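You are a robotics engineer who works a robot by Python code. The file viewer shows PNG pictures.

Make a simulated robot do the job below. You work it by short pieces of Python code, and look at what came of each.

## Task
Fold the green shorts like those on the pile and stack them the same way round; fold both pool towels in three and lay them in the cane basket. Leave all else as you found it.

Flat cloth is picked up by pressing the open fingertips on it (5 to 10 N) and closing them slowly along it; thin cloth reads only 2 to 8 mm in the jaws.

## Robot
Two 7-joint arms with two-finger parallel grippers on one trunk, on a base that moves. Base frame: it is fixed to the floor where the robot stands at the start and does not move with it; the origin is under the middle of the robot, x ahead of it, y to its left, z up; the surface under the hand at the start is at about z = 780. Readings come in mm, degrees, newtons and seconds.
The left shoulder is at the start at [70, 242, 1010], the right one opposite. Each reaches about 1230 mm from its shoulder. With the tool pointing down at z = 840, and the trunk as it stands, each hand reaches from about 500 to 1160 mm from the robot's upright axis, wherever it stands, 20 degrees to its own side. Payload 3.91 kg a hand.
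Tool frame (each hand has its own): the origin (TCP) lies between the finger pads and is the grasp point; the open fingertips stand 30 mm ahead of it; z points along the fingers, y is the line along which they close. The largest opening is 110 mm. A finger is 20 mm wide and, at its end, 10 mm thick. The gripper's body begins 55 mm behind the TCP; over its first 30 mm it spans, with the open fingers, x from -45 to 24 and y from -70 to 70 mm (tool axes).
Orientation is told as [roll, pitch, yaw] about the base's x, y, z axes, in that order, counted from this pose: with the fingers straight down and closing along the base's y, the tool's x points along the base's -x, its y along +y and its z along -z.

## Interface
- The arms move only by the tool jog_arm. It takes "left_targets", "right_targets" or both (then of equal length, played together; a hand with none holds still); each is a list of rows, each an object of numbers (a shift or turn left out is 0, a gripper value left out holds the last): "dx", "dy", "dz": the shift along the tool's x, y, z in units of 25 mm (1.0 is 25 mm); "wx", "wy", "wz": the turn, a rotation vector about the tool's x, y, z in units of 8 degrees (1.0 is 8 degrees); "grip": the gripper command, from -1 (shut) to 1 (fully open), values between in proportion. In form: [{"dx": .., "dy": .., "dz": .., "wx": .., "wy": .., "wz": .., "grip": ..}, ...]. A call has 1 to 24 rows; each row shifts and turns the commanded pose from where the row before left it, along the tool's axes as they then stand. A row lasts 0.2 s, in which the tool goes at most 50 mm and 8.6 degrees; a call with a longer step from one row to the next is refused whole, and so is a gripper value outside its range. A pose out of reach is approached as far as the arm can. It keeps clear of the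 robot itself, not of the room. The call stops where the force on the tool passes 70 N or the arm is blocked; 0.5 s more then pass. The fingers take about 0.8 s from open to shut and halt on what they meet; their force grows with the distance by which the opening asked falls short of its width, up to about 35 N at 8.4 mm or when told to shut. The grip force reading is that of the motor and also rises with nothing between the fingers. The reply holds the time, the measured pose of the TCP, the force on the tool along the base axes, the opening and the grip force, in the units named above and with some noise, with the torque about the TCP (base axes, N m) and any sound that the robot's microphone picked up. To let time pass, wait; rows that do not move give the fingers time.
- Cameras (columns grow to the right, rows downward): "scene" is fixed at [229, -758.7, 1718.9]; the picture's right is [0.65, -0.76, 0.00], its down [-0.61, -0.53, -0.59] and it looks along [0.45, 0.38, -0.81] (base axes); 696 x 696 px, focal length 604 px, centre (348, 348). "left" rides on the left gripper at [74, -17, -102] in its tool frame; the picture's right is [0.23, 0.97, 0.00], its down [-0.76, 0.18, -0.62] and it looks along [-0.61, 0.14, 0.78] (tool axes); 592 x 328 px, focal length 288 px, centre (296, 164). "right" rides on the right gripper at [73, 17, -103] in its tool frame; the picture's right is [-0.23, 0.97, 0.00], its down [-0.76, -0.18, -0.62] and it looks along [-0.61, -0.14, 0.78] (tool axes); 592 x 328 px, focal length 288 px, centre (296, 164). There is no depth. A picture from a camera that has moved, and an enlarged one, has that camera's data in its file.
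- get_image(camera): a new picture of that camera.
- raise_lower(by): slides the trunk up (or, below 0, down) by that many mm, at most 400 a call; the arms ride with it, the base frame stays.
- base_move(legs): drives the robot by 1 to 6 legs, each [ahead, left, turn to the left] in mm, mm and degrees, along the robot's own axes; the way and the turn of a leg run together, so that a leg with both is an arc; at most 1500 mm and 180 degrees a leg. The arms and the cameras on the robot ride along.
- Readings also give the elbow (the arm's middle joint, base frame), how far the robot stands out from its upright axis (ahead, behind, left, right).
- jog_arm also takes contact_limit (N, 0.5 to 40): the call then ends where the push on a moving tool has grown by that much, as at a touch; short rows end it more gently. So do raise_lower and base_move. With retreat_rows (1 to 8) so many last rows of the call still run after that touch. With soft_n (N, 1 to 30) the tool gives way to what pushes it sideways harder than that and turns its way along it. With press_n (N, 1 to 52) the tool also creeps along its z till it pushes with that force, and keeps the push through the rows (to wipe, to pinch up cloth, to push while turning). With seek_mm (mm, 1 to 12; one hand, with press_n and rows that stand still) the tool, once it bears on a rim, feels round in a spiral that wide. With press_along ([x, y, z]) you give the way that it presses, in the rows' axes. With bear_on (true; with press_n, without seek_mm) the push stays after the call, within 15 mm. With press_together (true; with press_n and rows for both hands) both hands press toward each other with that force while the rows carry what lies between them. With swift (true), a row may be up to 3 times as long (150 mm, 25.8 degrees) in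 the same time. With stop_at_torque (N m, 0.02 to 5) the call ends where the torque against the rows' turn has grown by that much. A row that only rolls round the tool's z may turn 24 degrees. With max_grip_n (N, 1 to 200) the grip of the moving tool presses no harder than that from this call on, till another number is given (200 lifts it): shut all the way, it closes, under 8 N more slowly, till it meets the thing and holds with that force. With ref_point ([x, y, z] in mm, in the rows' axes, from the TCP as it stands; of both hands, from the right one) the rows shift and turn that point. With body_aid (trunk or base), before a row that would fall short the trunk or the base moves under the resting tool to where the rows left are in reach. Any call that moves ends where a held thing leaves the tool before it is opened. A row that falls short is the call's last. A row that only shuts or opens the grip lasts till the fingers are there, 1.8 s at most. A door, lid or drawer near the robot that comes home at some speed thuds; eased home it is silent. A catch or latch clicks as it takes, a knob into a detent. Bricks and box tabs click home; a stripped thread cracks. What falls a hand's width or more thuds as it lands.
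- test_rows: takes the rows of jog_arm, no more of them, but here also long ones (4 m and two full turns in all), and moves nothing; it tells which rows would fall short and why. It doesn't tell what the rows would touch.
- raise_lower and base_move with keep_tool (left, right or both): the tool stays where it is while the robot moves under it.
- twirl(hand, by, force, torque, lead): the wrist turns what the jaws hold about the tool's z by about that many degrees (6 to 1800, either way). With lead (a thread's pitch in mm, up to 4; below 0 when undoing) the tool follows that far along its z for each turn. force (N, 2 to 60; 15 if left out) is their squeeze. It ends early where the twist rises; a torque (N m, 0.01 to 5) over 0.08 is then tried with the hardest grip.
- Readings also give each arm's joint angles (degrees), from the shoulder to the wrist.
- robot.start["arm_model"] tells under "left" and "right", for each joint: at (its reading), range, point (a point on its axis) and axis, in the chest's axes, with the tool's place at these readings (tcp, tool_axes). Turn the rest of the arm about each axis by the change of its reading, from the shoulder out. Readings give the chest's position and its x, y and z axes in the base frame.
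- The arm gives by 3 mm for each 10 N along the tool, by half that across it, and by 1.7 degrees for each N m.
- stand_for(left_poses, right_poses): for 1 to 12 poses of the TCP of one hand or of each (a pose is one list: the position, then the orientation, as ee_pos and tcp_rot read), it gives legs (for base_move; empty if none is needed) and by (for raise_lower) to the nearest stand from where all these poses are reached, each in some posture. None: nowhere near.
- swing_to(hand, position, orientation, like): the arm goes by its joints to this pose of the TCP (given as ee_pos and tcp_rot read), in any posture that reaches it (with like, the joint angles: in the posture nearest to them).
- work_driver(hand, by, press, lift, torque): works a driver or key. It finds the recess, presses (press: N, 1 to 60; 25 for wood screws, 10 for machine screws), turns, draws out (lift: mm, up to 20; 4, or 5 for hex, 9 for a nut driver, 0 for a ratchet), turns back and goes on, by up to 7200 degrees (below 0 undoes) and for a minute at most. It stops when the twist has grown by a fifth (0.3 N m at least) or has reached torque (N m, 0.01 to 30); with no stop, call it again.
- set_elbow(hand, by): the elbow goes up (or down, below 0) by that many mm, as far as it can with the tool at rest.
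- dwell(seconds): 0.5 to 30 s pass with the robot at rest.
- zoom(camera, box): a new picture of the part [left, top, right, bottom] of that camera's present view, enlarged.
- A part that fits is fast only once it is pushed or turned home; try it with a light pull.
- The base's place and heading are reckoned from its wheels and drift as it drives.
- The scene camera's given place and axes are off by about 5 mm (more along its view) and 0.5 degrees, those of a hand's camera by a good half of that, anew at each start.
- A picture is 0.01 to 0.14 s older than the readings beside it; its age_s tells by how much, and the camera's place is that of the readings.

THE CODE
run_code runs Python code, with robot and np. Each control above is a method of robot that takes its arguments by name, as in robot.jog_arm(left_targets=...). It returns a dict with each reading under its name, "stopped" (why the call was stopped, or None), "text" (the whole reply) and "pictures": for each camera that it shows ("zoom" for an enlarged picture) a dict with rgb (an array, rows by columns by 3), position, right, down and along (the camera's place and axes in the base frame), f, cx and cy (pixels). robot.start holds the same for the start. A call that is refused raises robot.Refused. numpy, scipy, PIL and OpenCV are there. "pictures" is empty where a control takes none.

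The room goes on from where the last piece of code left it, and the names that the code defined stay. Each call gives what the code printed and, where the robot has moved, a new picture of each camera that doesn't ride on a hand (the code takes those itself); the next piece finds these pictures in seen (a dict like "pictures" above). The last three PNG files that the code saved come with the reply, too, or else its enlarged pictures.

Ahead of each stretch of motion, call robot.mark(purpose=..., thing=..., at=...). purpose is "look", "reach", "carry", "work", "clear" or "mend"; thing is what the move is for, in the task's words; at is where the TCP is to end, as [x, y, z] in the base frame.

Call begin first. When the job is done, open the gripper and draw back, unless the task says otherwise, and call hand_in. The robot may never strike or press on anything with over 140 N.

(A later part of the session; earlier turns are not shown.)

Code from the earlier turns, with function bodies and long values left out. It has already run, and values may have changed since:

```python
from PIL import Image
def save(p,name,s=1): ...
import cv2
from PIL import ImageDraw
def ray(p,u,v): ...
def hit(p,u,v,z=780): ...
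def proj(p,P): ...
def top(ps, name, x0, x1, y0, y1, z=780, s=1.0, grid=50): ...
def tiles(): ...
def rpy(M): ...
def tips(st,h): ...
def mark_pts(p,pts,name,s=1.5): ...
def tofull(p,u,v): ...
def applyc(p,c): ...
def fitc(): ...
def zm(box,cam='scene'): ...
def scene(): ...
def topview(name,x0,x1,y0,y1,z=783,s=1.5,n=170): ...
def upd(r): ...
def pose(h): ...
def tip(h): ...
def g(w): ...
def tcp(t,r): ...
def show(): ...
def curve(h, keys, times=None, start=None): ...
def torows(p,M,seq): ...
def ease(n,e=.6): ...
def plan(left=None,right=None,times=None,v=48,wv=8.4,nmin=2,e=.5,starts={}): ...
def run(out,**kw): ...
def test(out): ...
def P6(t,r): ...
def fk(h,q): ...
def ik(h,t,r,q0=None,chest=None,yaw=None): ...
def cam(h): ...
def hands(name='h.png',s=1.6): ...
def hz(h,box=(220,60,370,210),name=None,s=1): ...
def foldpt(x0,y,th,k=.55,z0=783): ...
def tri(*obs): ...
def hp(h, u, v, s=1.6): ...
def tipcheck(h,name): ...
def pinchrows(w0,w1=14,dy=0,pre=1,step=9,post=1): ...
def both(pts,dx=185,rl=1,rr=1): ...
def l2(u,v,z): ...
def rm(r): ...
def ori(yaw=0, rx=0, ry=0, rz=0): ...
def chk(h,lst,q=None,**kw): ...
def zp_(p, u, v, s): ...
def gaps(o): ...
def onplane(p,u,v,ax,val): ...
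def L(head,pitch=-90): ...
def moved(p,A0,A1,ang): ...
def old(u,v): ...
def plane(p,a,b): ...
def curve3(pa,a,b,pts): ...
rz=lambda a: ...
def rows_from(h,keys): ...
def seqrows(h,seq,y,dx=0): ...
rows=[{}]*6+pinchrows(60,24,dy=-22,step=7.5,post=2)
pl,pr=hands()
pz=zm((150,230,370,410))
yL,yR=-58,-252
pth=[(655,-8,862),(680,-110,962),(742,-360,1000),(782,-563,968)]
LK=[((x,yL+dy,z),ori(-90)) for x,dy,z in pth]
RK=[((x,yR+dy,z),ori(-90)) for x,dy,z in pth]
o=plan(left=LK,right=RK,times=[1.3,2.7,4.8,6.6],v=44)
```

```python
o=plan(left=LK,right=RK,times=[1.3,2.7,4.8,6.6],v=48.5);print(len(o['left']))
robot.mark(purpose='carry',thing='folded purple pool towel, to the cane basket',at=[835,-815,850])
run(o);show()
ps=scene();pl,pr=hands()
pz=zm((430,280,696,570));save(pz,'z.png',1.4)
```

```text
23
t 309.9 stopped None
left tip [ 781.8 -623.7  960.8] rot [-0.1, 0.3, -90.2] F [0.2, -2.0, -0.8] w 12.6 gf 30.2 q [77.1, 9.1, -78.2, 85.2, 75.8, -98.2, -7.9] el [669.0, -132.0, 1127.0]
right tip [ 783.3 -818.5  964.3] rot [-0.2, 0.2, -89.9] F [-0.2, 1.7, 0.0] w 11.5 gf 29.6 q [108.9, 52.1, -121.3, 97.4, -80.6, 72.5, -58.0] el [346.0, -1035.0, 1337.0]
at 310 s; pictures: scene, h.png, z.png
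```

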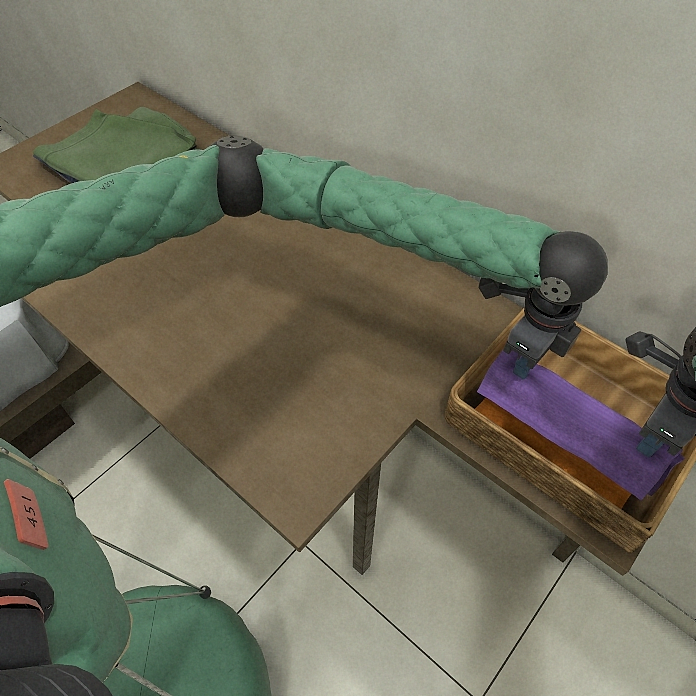

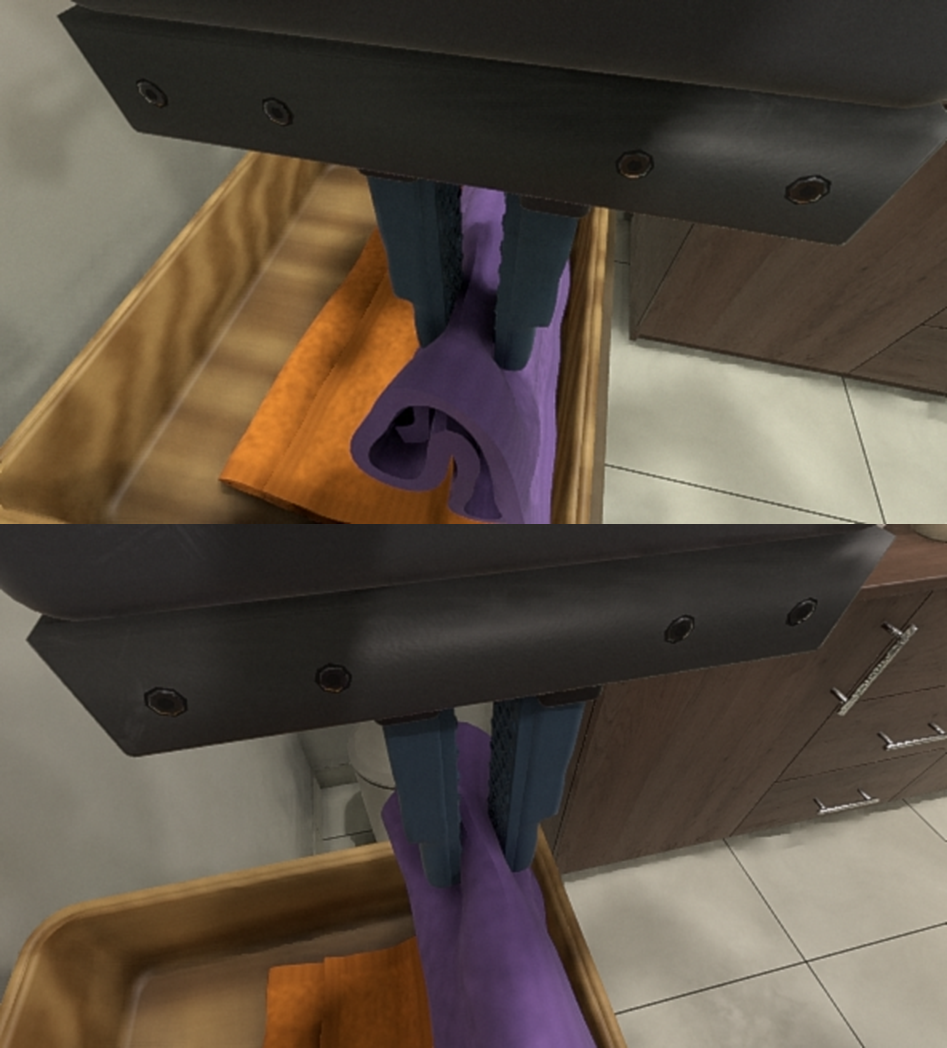

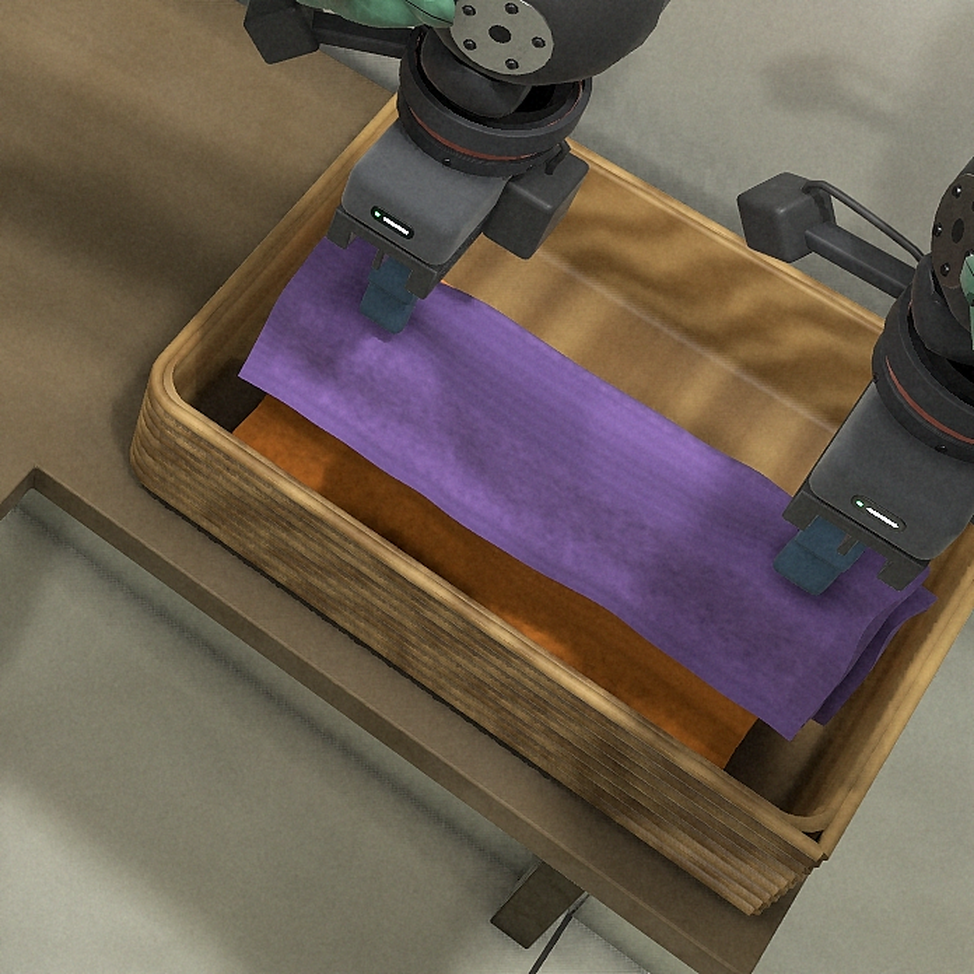

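```python
for y in(-578,-584,-590): print('hemL',onplane(pz,238/1.4,376/1.4,1,y).round())
for y in(-846,-852,-858): print('hemR',onplane(pz,790/1.4,741/1.4,1,y).round(),onplane(pz,826/1.4,724/1.4,1,y-8).round())
print('orange',hit(pl,*hp('left',219,480),800).round(),hit(pl,*hp('left',290,360),803).round(),hit(pr,*hp('right',270,966),803).round(),hit(pr,*hp('right',415,940),808).round())
print('floor corners',hit(pl,*hp('left',115,505),787).round(),hit(pr,*hp('right',135,985),787).round())
```

```text
hemL [ 744. -578.  888.]
hemL [ 726. -584.  916.]
hemL [ 709. -590.  945.]
hemR [ 690. -846.  977.] [ 708. -854.  972.]
hemR [ 720. -852.  929.] [ 737. -860.  928.]
hemR [ 750. -858.  881.] [ 766. -866.  884.]
orange [ 928. -584.  800.] [ 921. -664.  803.] [ 903. -862.  803.] [ 812. -856.  808.]
floor corners [ 988. -559.  787.] [ 992. -875.  787.]
at 310 s; pictures: none, as the robot has not moved
```

```python
pth=[(797,925),(800,887),(820,866),(836,843),(843,821)]
LK=[((x,-623.5,z),ori(-90)) for x,z in pth];RK=[((x,-816.5,z),ori(-90)) for x,z in pth]
o=plan(left=LK,right=RK,v=18);print(len(o['left']));test(o)
run(o);show()
ps=scene();pl,pr=hands()
pz=zm((430,280,696,570));save(pz,'z.png',1.4)
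```

```text
12
12 rows: every row is in reach
t 313.9 stopped None
left tip [ 842.6 -620.7  822.2] rot [0.1, -0.2, -89.8] F [0.1, -2.6, -0.2] w 12.6 gf 30.4 q [71.0, 7.2, -82.1, 72.8, 69.9, -88.8, -16.7] el [652.0, -148.0, 1070.0]
right tip [ 842.9 -815.3  821.8] rot [0.0, 0.0, -89.8] F [-0.7, 2.0, 1.5] w 11.5 gf 29.5 q [96.5, 44.3, -121.3, 84.5, -82.7, 63.6, -61.4] el [418.0, -993.0, 1268.0]
at 314 s; pictures: scene, h.png, z.png
```

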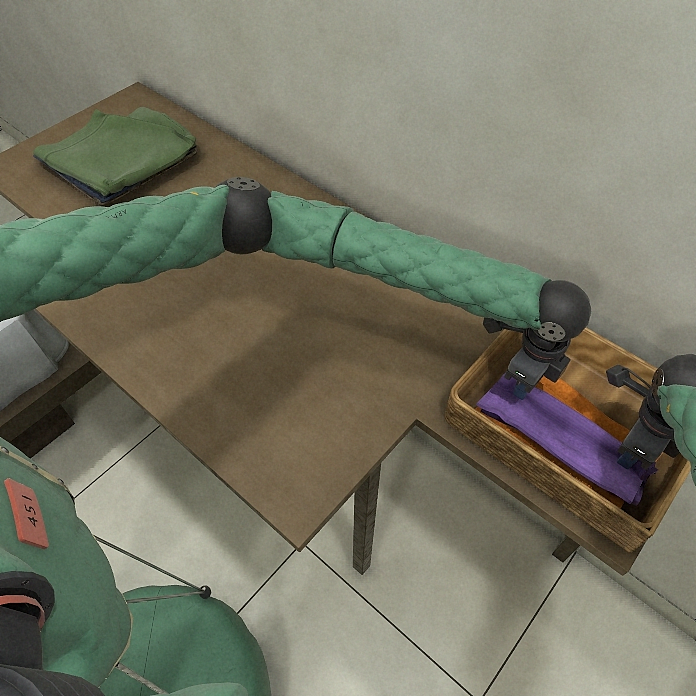

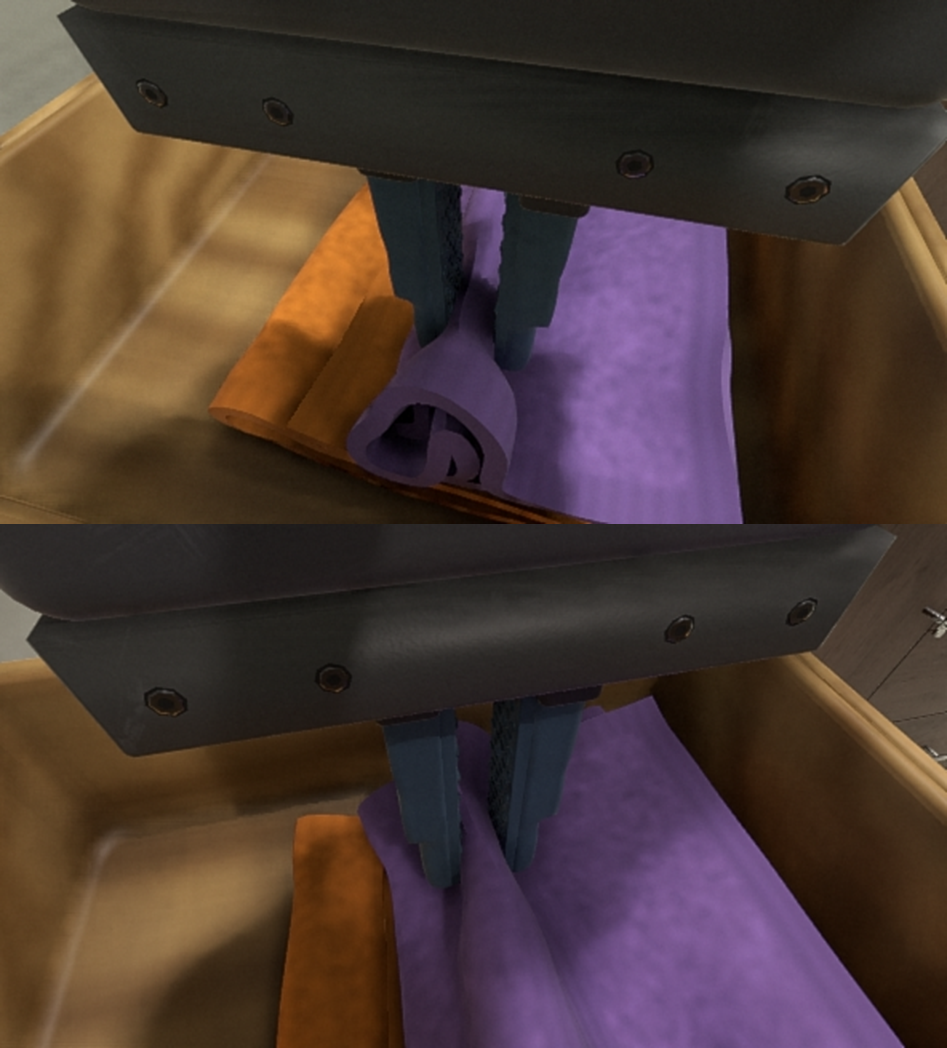

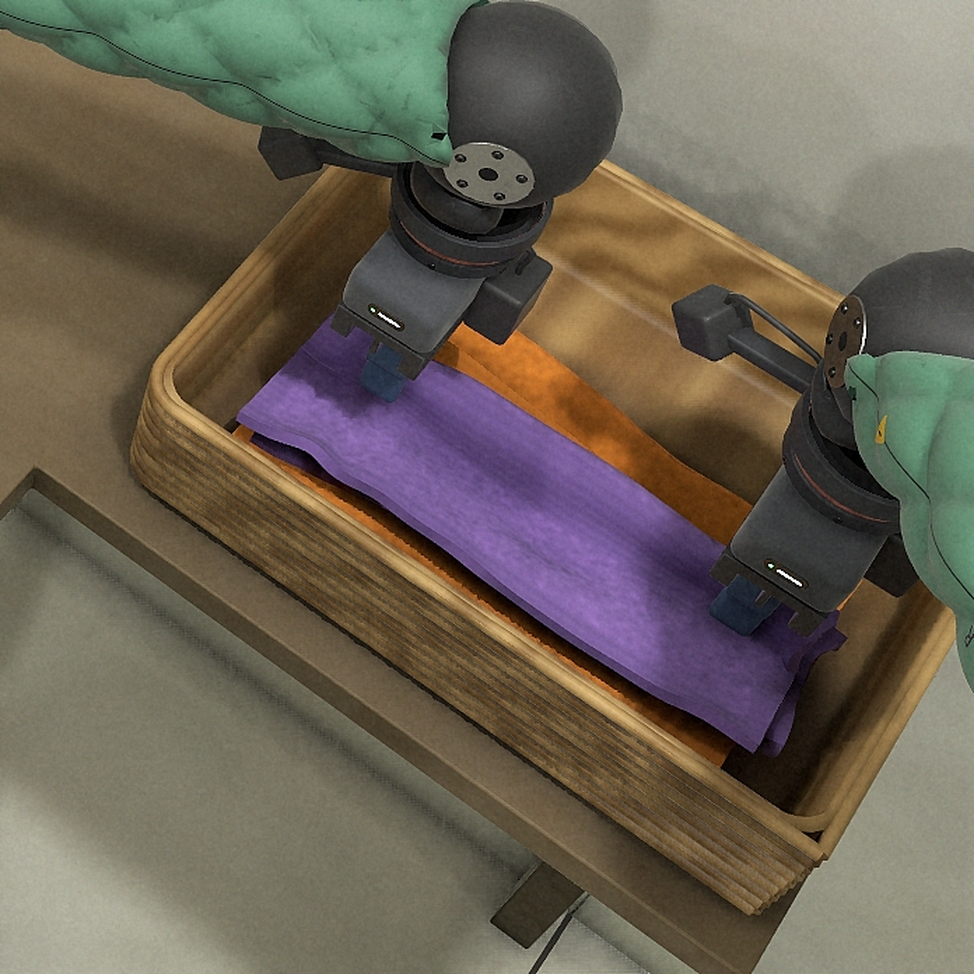

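```python
ws=[20,27,34,41,48,55,62,66]
rows=[{}]*5+[{'grip':g(w),'dy':d/25} for w,d in zip(ws,[2,4,4,4,4,4,4,3])]+[{}]*2
upd(robot.jog_arm(left_targets=rows,right_targets=rows,press_n=4));show()
ps=scene();pl,pr=hands()
pz=zm((430,280,696,570));save(pz,'z.png',1.4)
```

```text
t 317.2 stopped None
left tip [ 871.8 -620.6  808.6] rot [0.0, 0.0, -89.7] F [-1.0, 0.5, 1.9] w 66.2 gf 0.4 q [70.9, 5.6, -81.8, 67.0, 69.6, -87.7, -20.7] el [650.0, -163.0, 1068.0]
right tip [ 871.7 -815.9  815.4] rot [0.0, -0.1, -89.9] F [-1.1, 0.2, 1.7] w 66.2 gf 0.1 q [94.8, 41.6, -120.1, 79.3, -81.5, 64.0, -63.8] el [438.0, -976.0, 1258.0]
at 317 s; pictures: scene, h.png, z.png
```

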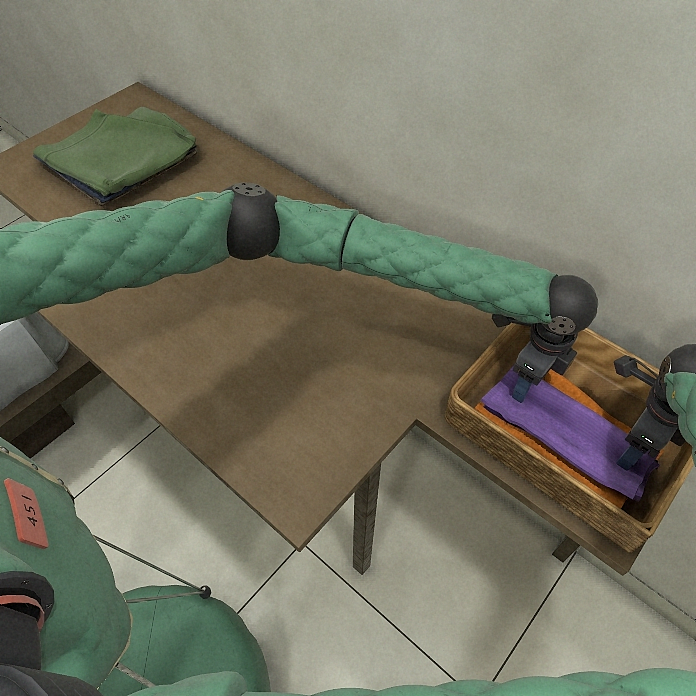

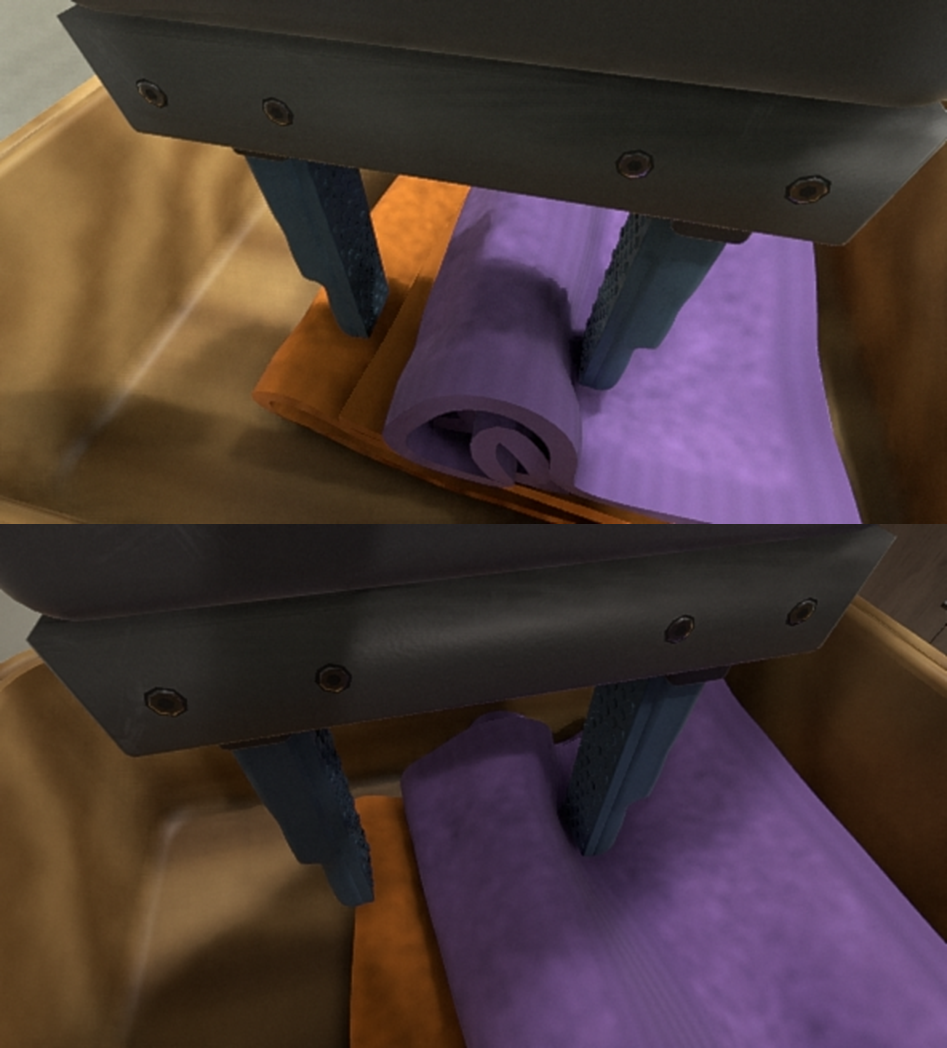

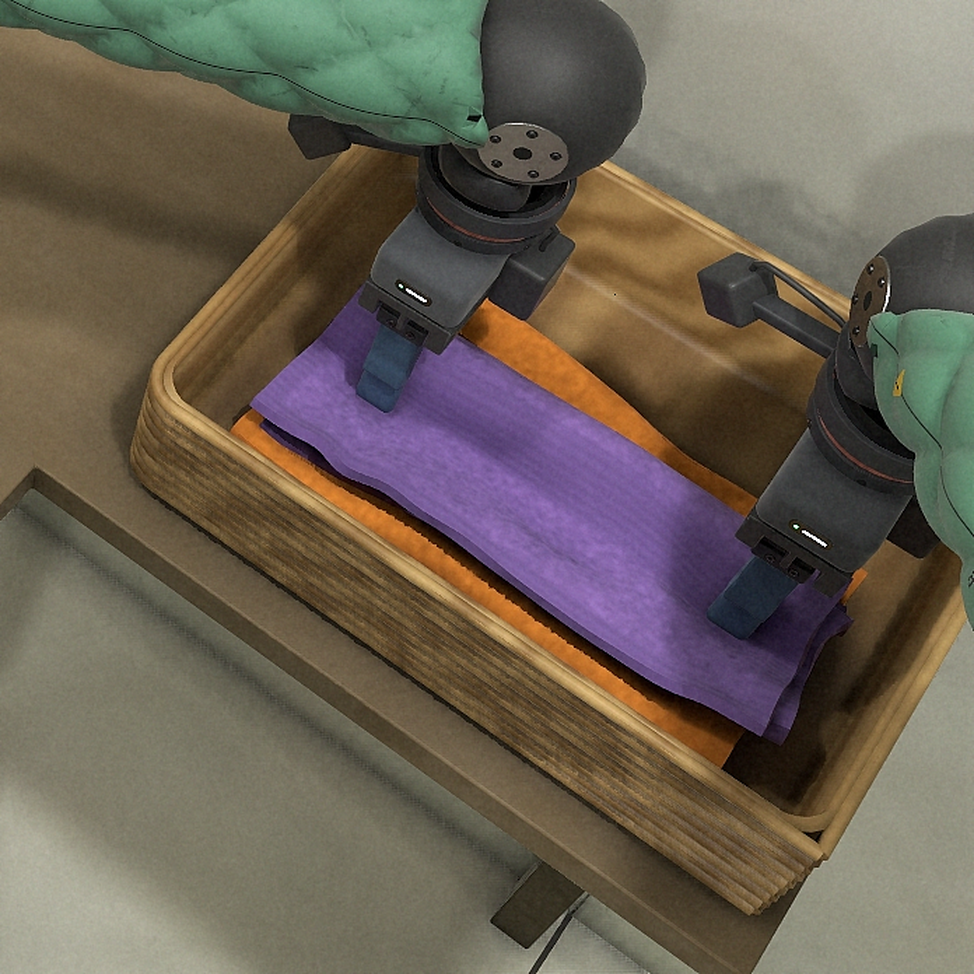

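```python
robot.mark(purpose='mend',thing='purple pool towel: draw out the roll at its far fold',at=[900,-816,850])
def side(p,name,yv,x0,x1,z0,z1,s=8):
    X=x1-(np.arange(int((x1-x0)*s))+.5)/s;Z=z1-(np.arange(int((z1-z0)*s))+.5)/s
    P=np.stack([np.repeat(X[None],len(Z),0),np.full((len(Z),len(X)),yv),np.repeat(Z[:,None],len(X),1)],-1)
    uv=proj(p,P).astype(np.float32);a=cv2.remap(np.asarray(p['rgb']).astype(np.uint8),uv[...,0]-.5,uv[...,1]-.5,cv2.INTER_CUBIC)
    a=(255*(a/255.)**.65).astype(np.uint8);im=Image.fromarray(a);d=ImageDraw.Draw(im,'RGBA')
    for x in range(x0,x1+1,10): d.line([((x1-x)*s,0),((x1-x)*s,im.height)],fill=(255,255,255,50));d.text(((x1-x)*s+2,2),str(x),fill='yellow')
    for z in range(z0,z1+1,10): d.line([(0,(z1-z)*s),(im.width,(z1-z)*s)],fill=(255,255,255,50));d.text((2,(z1-z)*s),str(z),fill='yellow')
    im.save(name)
pa=zm((200,0,460,144),'left');side(pa,'s.png',-577,800,940,770,850,7)
_=hz('left',(200,0,440,133),'hzl.png',1.8)
pb_=zm((610,420,690,510));a=np.asarray(pb_['rgb'])/255.;Image.fromarray((255*a**.7).astype(np.uint8)).save('z.png')
```

```text
at 317 s; pictures: s.png, hzl.png, z.png
```

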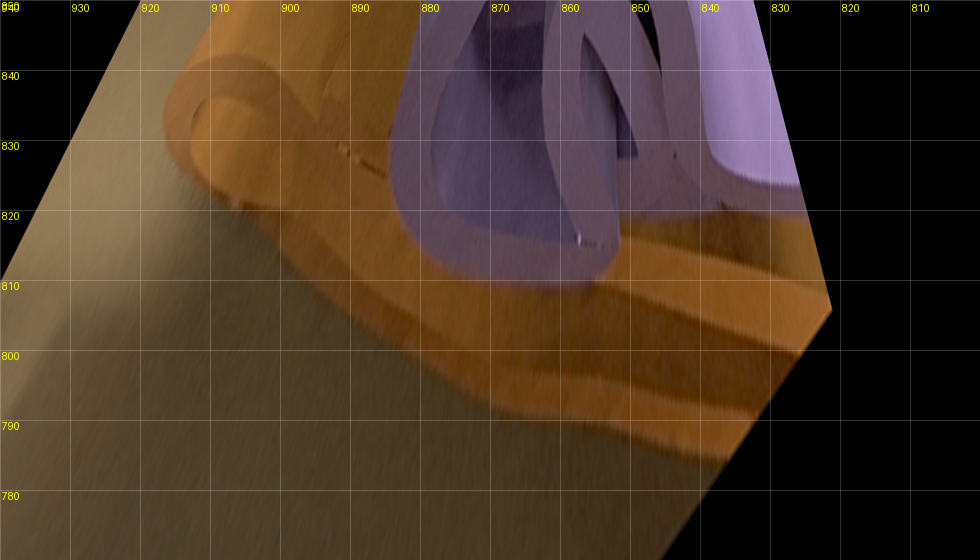

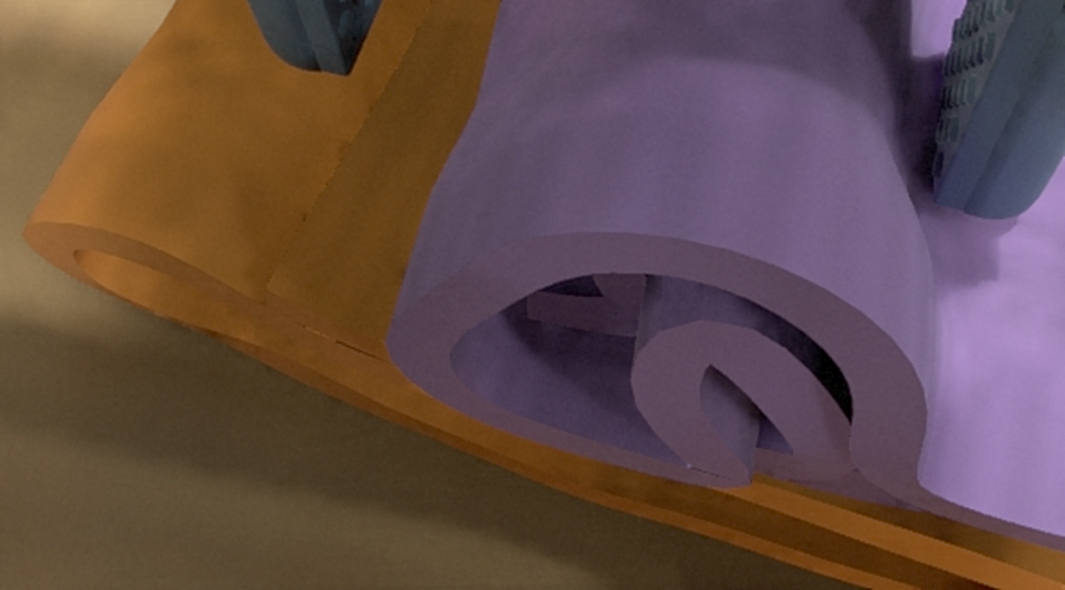

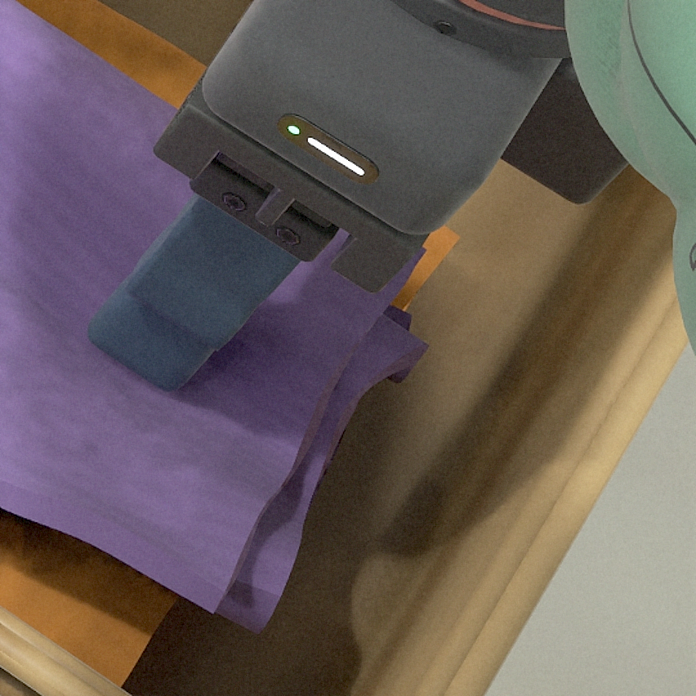

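```python
for z in(812,820,828):
    print(z,'L',[hit(pl,*hp('left',u,v),z).round().tolist() for u,v in((386,425),(415,340),(425,300),(470,188))],'R',[hit(pr,*hp('right',u,v),z).round().tolist() for u,v in((402,785),(420,880),(440,970),(460,1045))])
print('orange hem L',[hit(pl,*hp('left',u,v),802).round().tolist() for u,v in((340,418),(385,335),(420,275))],'far R',[hit(pr,*hp('right',u,v),802).round().tolist() for u,v in((356,800),(354,920),(350,1040))])
_=hz('right',(220,0,440,200),'hzr.png',1.8)
```

```text
812 L [[889.0, -585.0, 812.0], [889.0, -613.0, 812.0], [891.0, -628.0, 812.0], [889.0, -685.0, 812.0]] R [[891.0, -855.0, 812.0], [890.0, -814.0, 812.0], [889.0, -784.0, 812.0], [887.0, -764.0, 812.0]]
820 L [[887.0, -583.0, 820.0], [887.0, -609.0, 820.0], [889.0, -623.0, 820.0], [887.0, -677.0, 820.0]] R [[891.0, -848.0, 820.0], [890.0, -809.0, 820.0], [889.0, -782.0, 820.0], [887.0, -763.0, 820.0]]
828 L [[885.0, -580.0, 828.0], [885.0, -604.0, 828.0], [886.0, -618.0, 828.0], [885.0, -668.0, 828.0]] R [[890.0, -841.0, 828.0], [890.0, -805.0, 828.0], [889.0, -779.0, 828.0], [888.0, -762.0, 828.0]]
orange hem L [[906.0, -587.0, 802.0], [903.0, -617.0, 802.0], [899.0, -645.0, 802.0]] far R [[910.0, -860.0, 802.0], [914.0, -810.0, 802.0], [917.0, -774.0, 802.0]]
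at 317 s; pictures: hzr.png
```

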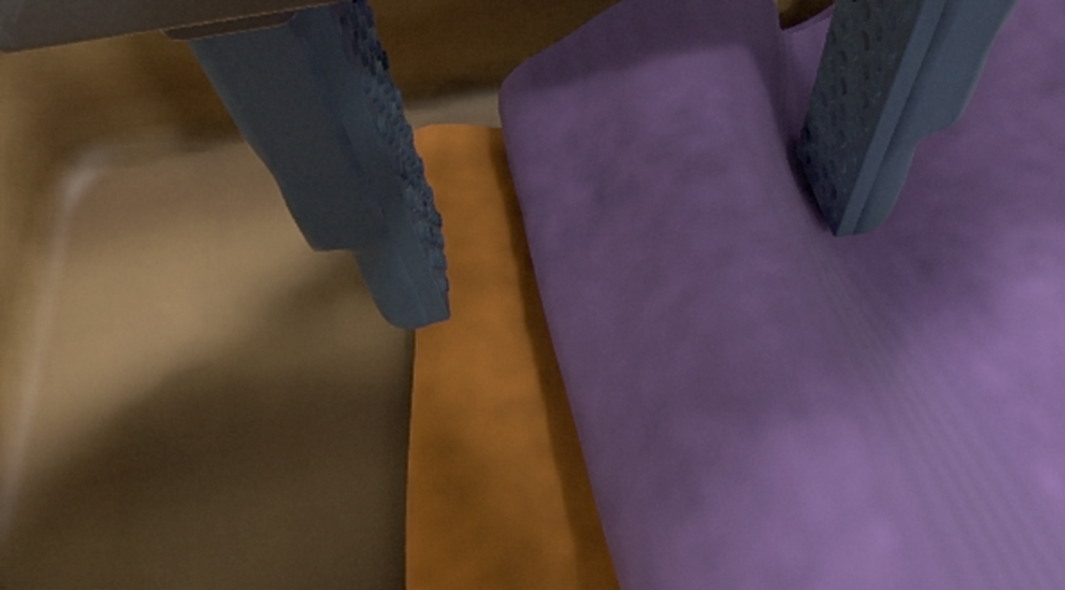

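```python
def mk(h,y,seq):
    p,M=pose(h);return torows(p,M,[(tcp((x,y,z),ori(-90)),ori(-90),w) for x,z,w in seq])
seq=[(872,832,66),(875,848,60),(882,853,46),(888,851,34),(890,842,32),(890,830,32),(890,822,32)]
upd(robot.jog_arm(left_targets=mk('left',-621,seq),right_targets=mk('right',-815,seq)))
rows=[{}]*7+pinchrows(32,18,dy=-9,step=5,post=2)
upd(robot.jog_arm(left_targets=rows,right_targets=rows,press_n=6));show()
ps=scene();pl,pr=hands()
pz=zm((430,280,696,570));save(pz,'z.png',1.4)
```

```text
t 324.2 stopped None
left tip [ 881.9 -621.   811.7] rot [0.2, -0.1, -90.0] F [1.9, 0.1, 5.9] w 3.2 gf 34.4 q [70.7, 5.0, -80.6, 65.4, 68.7, -88.1, -22.3] el [649.0, -168.0, 1067.0]
right tip [ 881.7 -813.2  812.6] rot [0.1, 0.3, -90.0] F [1.3, 1.1, 4.7] w 2.9 gf 34.8 q [93.5, 40.9, -118.5, 77.4, -81.4, 64.4, -64.5] el [443.0, -971.0, 1249.0]
at 324 s; pictures: scene, h.png, z.png
```

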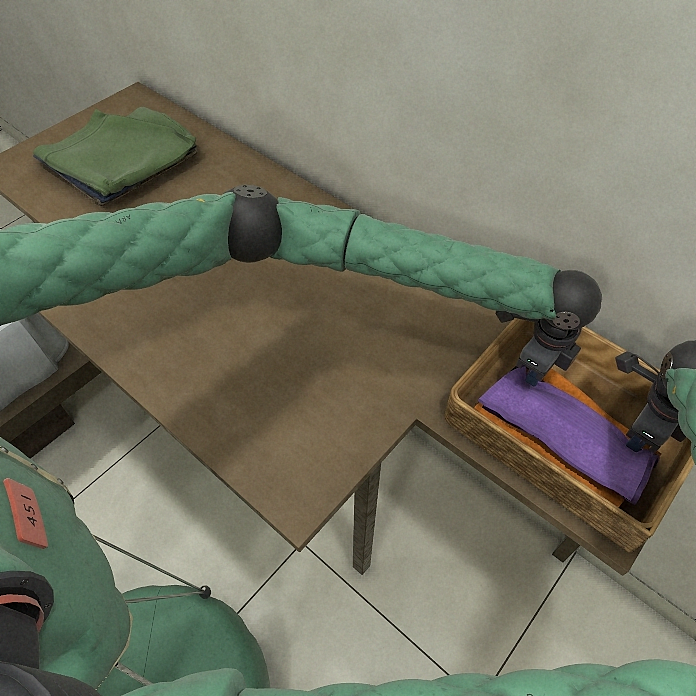

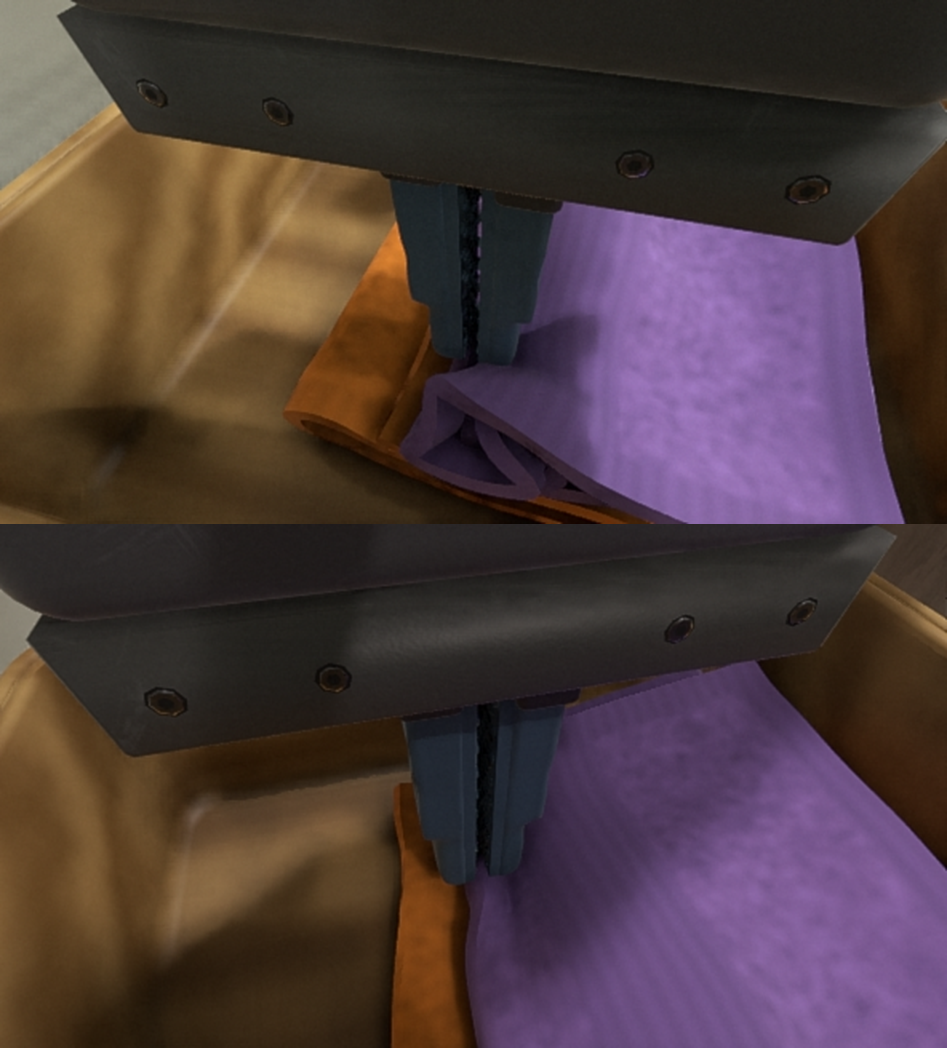

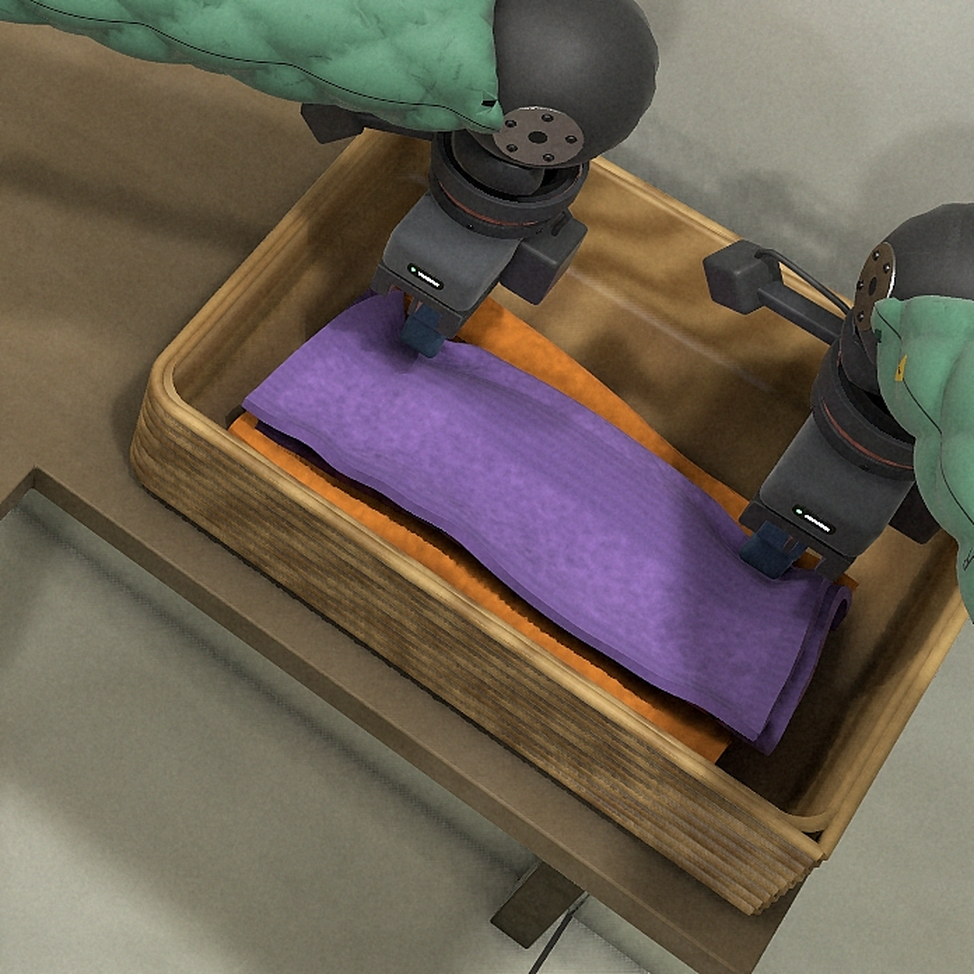

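```python
_=hz('left',(220,0,400,130),'hzl.png',1.8);_=hz('right',(240,60,360,150),'hzr.png',1.8)
pb_=zm((610,420,690,510));a=np.asarray(pb_['rgb'])/255.;Image.fromarray((255*a**.7).astype(np.uint8)).save('z.png')
```

```text
at 324 s; pictures: hzl.png, hzr.png, z.png
```

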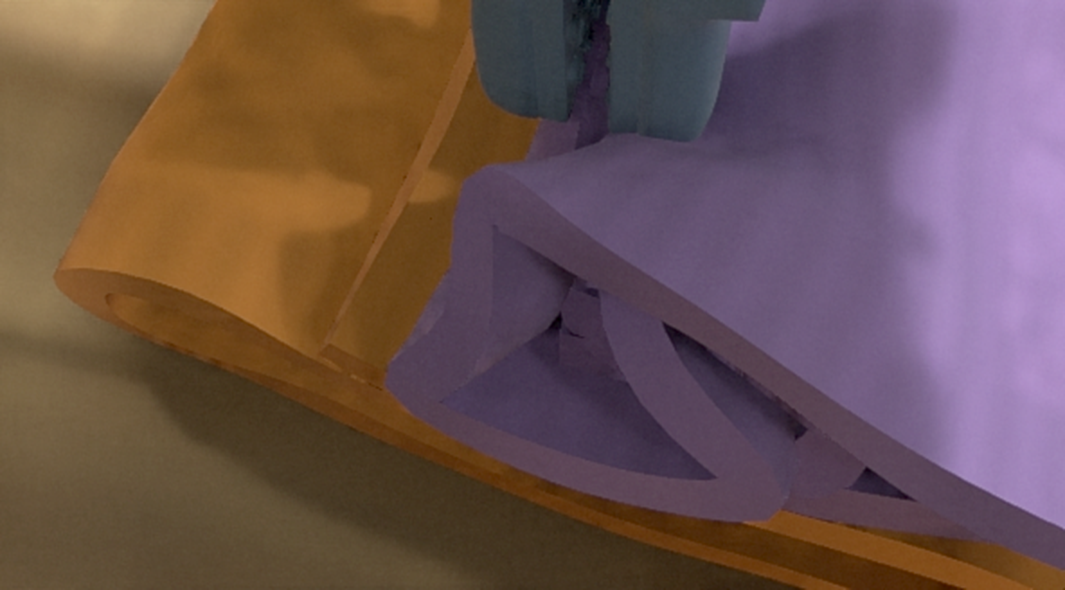

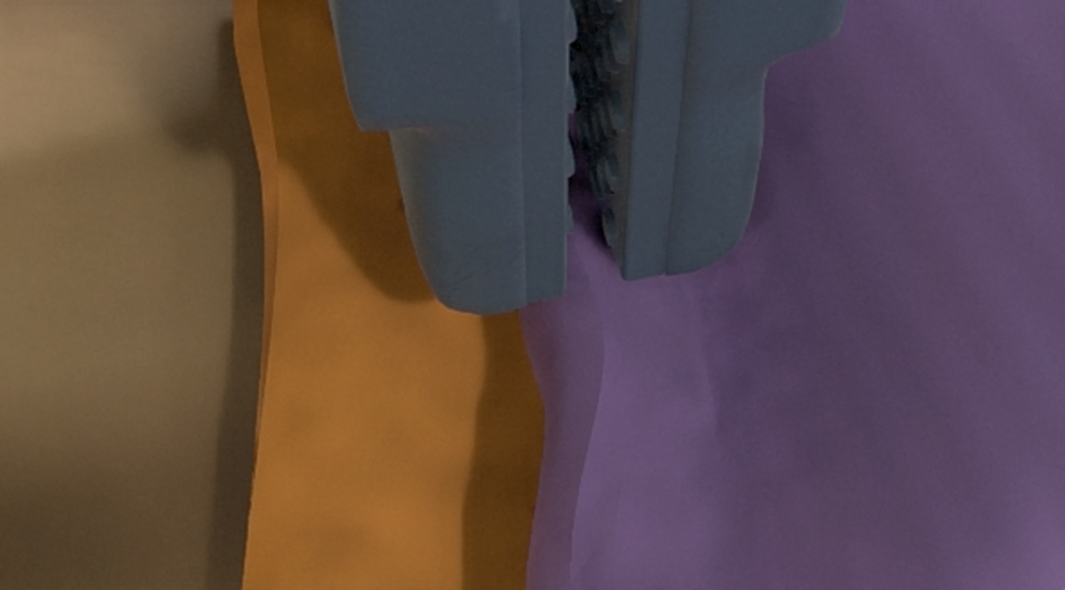

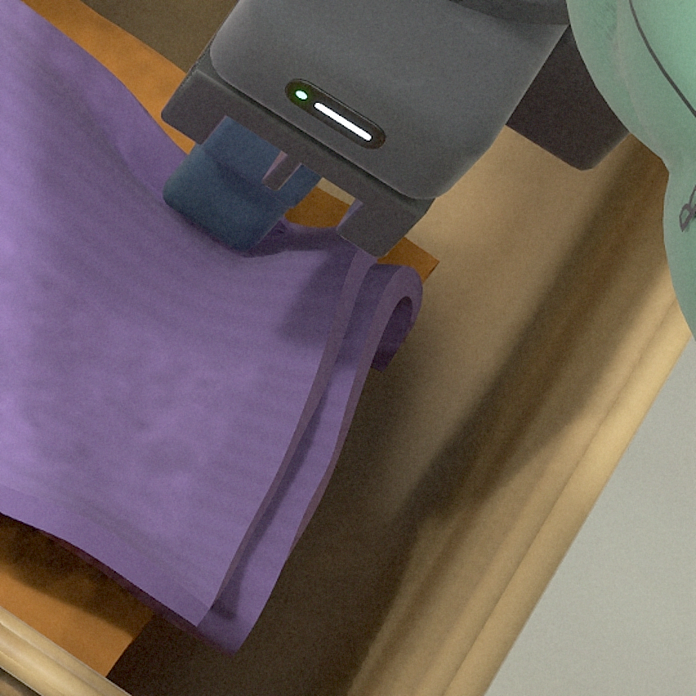

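```python
print('R corner',tri((pz,755/1.4,740/1.4),(pr,*hp('right',752,662))))
for z in(818,826,834):
    print(z,'L',hit(pz,243/1.4,405/1.4,z).round(),[hit(pl,*hp('left',u,v),z).round().tolist() for u,v in((903,520),(878,410),(857,243))],'R',[hit(pr,*hp('right',u,v),z).round().tolist() for u,v in((775,705),(860,790),(945,868))])
top([pz],'t.png',700,1010,-900,-530,z=824,s=2.4,grid=25)
chk('left',[((800,-604,815),ori(-90)),((900,-604,915),ori(-90,0,-15)),((985,-604,888),ori(-90,0,-25))])
chk('right',[((800,-836,815),ori(-90)),((900,-836,915),ori(-90,0,-15)),((985,-836,888),ori(-90,0,-25))])
```

```text
R corner (array([ 766.8, -852.2,  840.8]), [1.4, 1.4])
818 L [ 775. -575.  818.] [[769.0, -591.0, 818.0], [767.0, -619.0, 818.0], [755.0, -685.0, 818.0]] R [[746.0, -851.0, 818.0], [744.0, -805.0, 818.0], [741.0, -773.0, 818.0]]
826 L [ 770. -577.  826.] [[775.0, -588.0, 826.0], [773.0, -615.0, 826.0], [762.0, -677.0, 826.0]] R [[755.0, -844.0, 826.0], [754.0, -801.0, 826.0], [751.0, -771.0, 826.0]]
834 L [ 765. -578.  834.] [[781.0, -585.0, 834.0], [779.0, -610.0, 834.0], [769.0, -668.0, 834.0]] R [[765.0, -837.0, 834.0], [764.0, -797.0, 834.0], [761.0, -769.0, 834.0]]
left [ 800 -604  815] [  0.   0. -90.] err 0.0 [ 68.  10. -81.  79.  68. -90. -14.] elbow [ 649. -127. 1046.]
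left [ 900 -604  915] [ 15.   0. -90.] err 0.0 [ 76.   9. -82.  76.  61. -88. -16.] elbow [ 671. -134. 1117.]
left [ 985 -604  888] [ 25.   0. -90.] err 0.0 [ 77.   7. -85.  66.  53. -78. -19.] elbow [ 669. -157. 1117.]
right [ 800 -836  815] [  0.   0. -90.] err 0.0 [  96.   49. -121.   89.  -85.   63.  -61.] elbow [  391. -1023.  1256.]
right [ 900 -836  915] [ 15.   0. -90.] err 0.0 [ 100.   47. -117.   85.  -89.   58.  -60.] elbow [  402. -1012.  1286.]
right [ 985 -836  888] [ 25.   0. -90.] err 0.0 [  95.   42. -116.   75.  -93.   47.  -61.] elbow [ 444. -979. 1257.]
at 324 s; pictures: t.png
```

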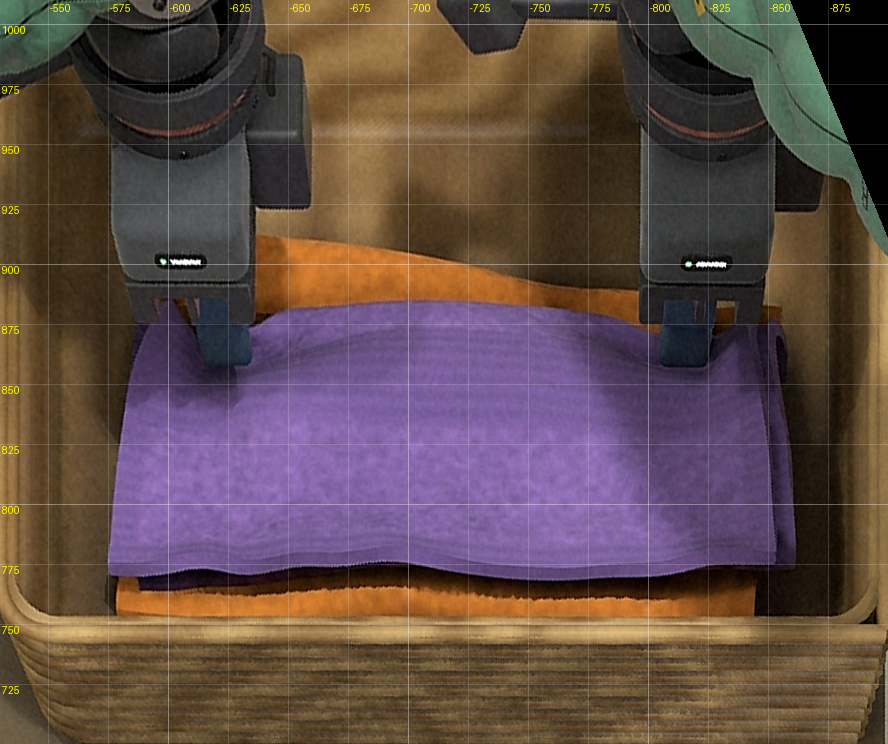

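```python
robot.mark(purpose='mend',thing='purple pool towel: take the top flap by its hem',at=[826,-832,845])
LK=[((880,-620,842),ori(-90),12),((850,-609,860),ori(-90),44),((812,-600,852),ori(-90),50),((806,-599,824),ori(-90),50)]
RK=[((880,-814,842),ori(-90),12),((850,-822,862),ori(-90),44),((812,-830,856),ori(-90),50),((805,-831,826),ori(-90),50)]
o=plan(left=LK,right=RK,v=22)
for h in o:
    for r_ in o[h][:2]: r_.pop('grip',None)
run(o)
rows=[{}]*8
upd(robot.jog_arm(left_targets=rows,right_targets=rows,press_n=3.5));show()
ps=scene();pl,pr=hands()
pz=zm((430,280,696,570));save(pz,'z.png',1.4)
```

```text
t 328.3 stopped None
left tip [ 805.4 -598.4  812.1] rot [0.2, 0.1, -90.0] F [0.0, 0.2, 1.8] w 49.7 gf 0.0 q [68.4, 10.4, -81.1, 80.4, 67.6, -90.6, -13.3] el [646.0, -116.0, 1047.0]
right tip [ 805.  -830.8  818.4] rot [-0.1, -0.3, -90.0] F [-0.1, 0.4, 1.8] w 49.7 gf 0.0 q [96.3, 48.6, -120.6, 89.5, -86.0, 64.2, -59.6] el [386.0, -1019.0, 1263.0]
at 328 s; pictures: scene, h.png, z.png
```

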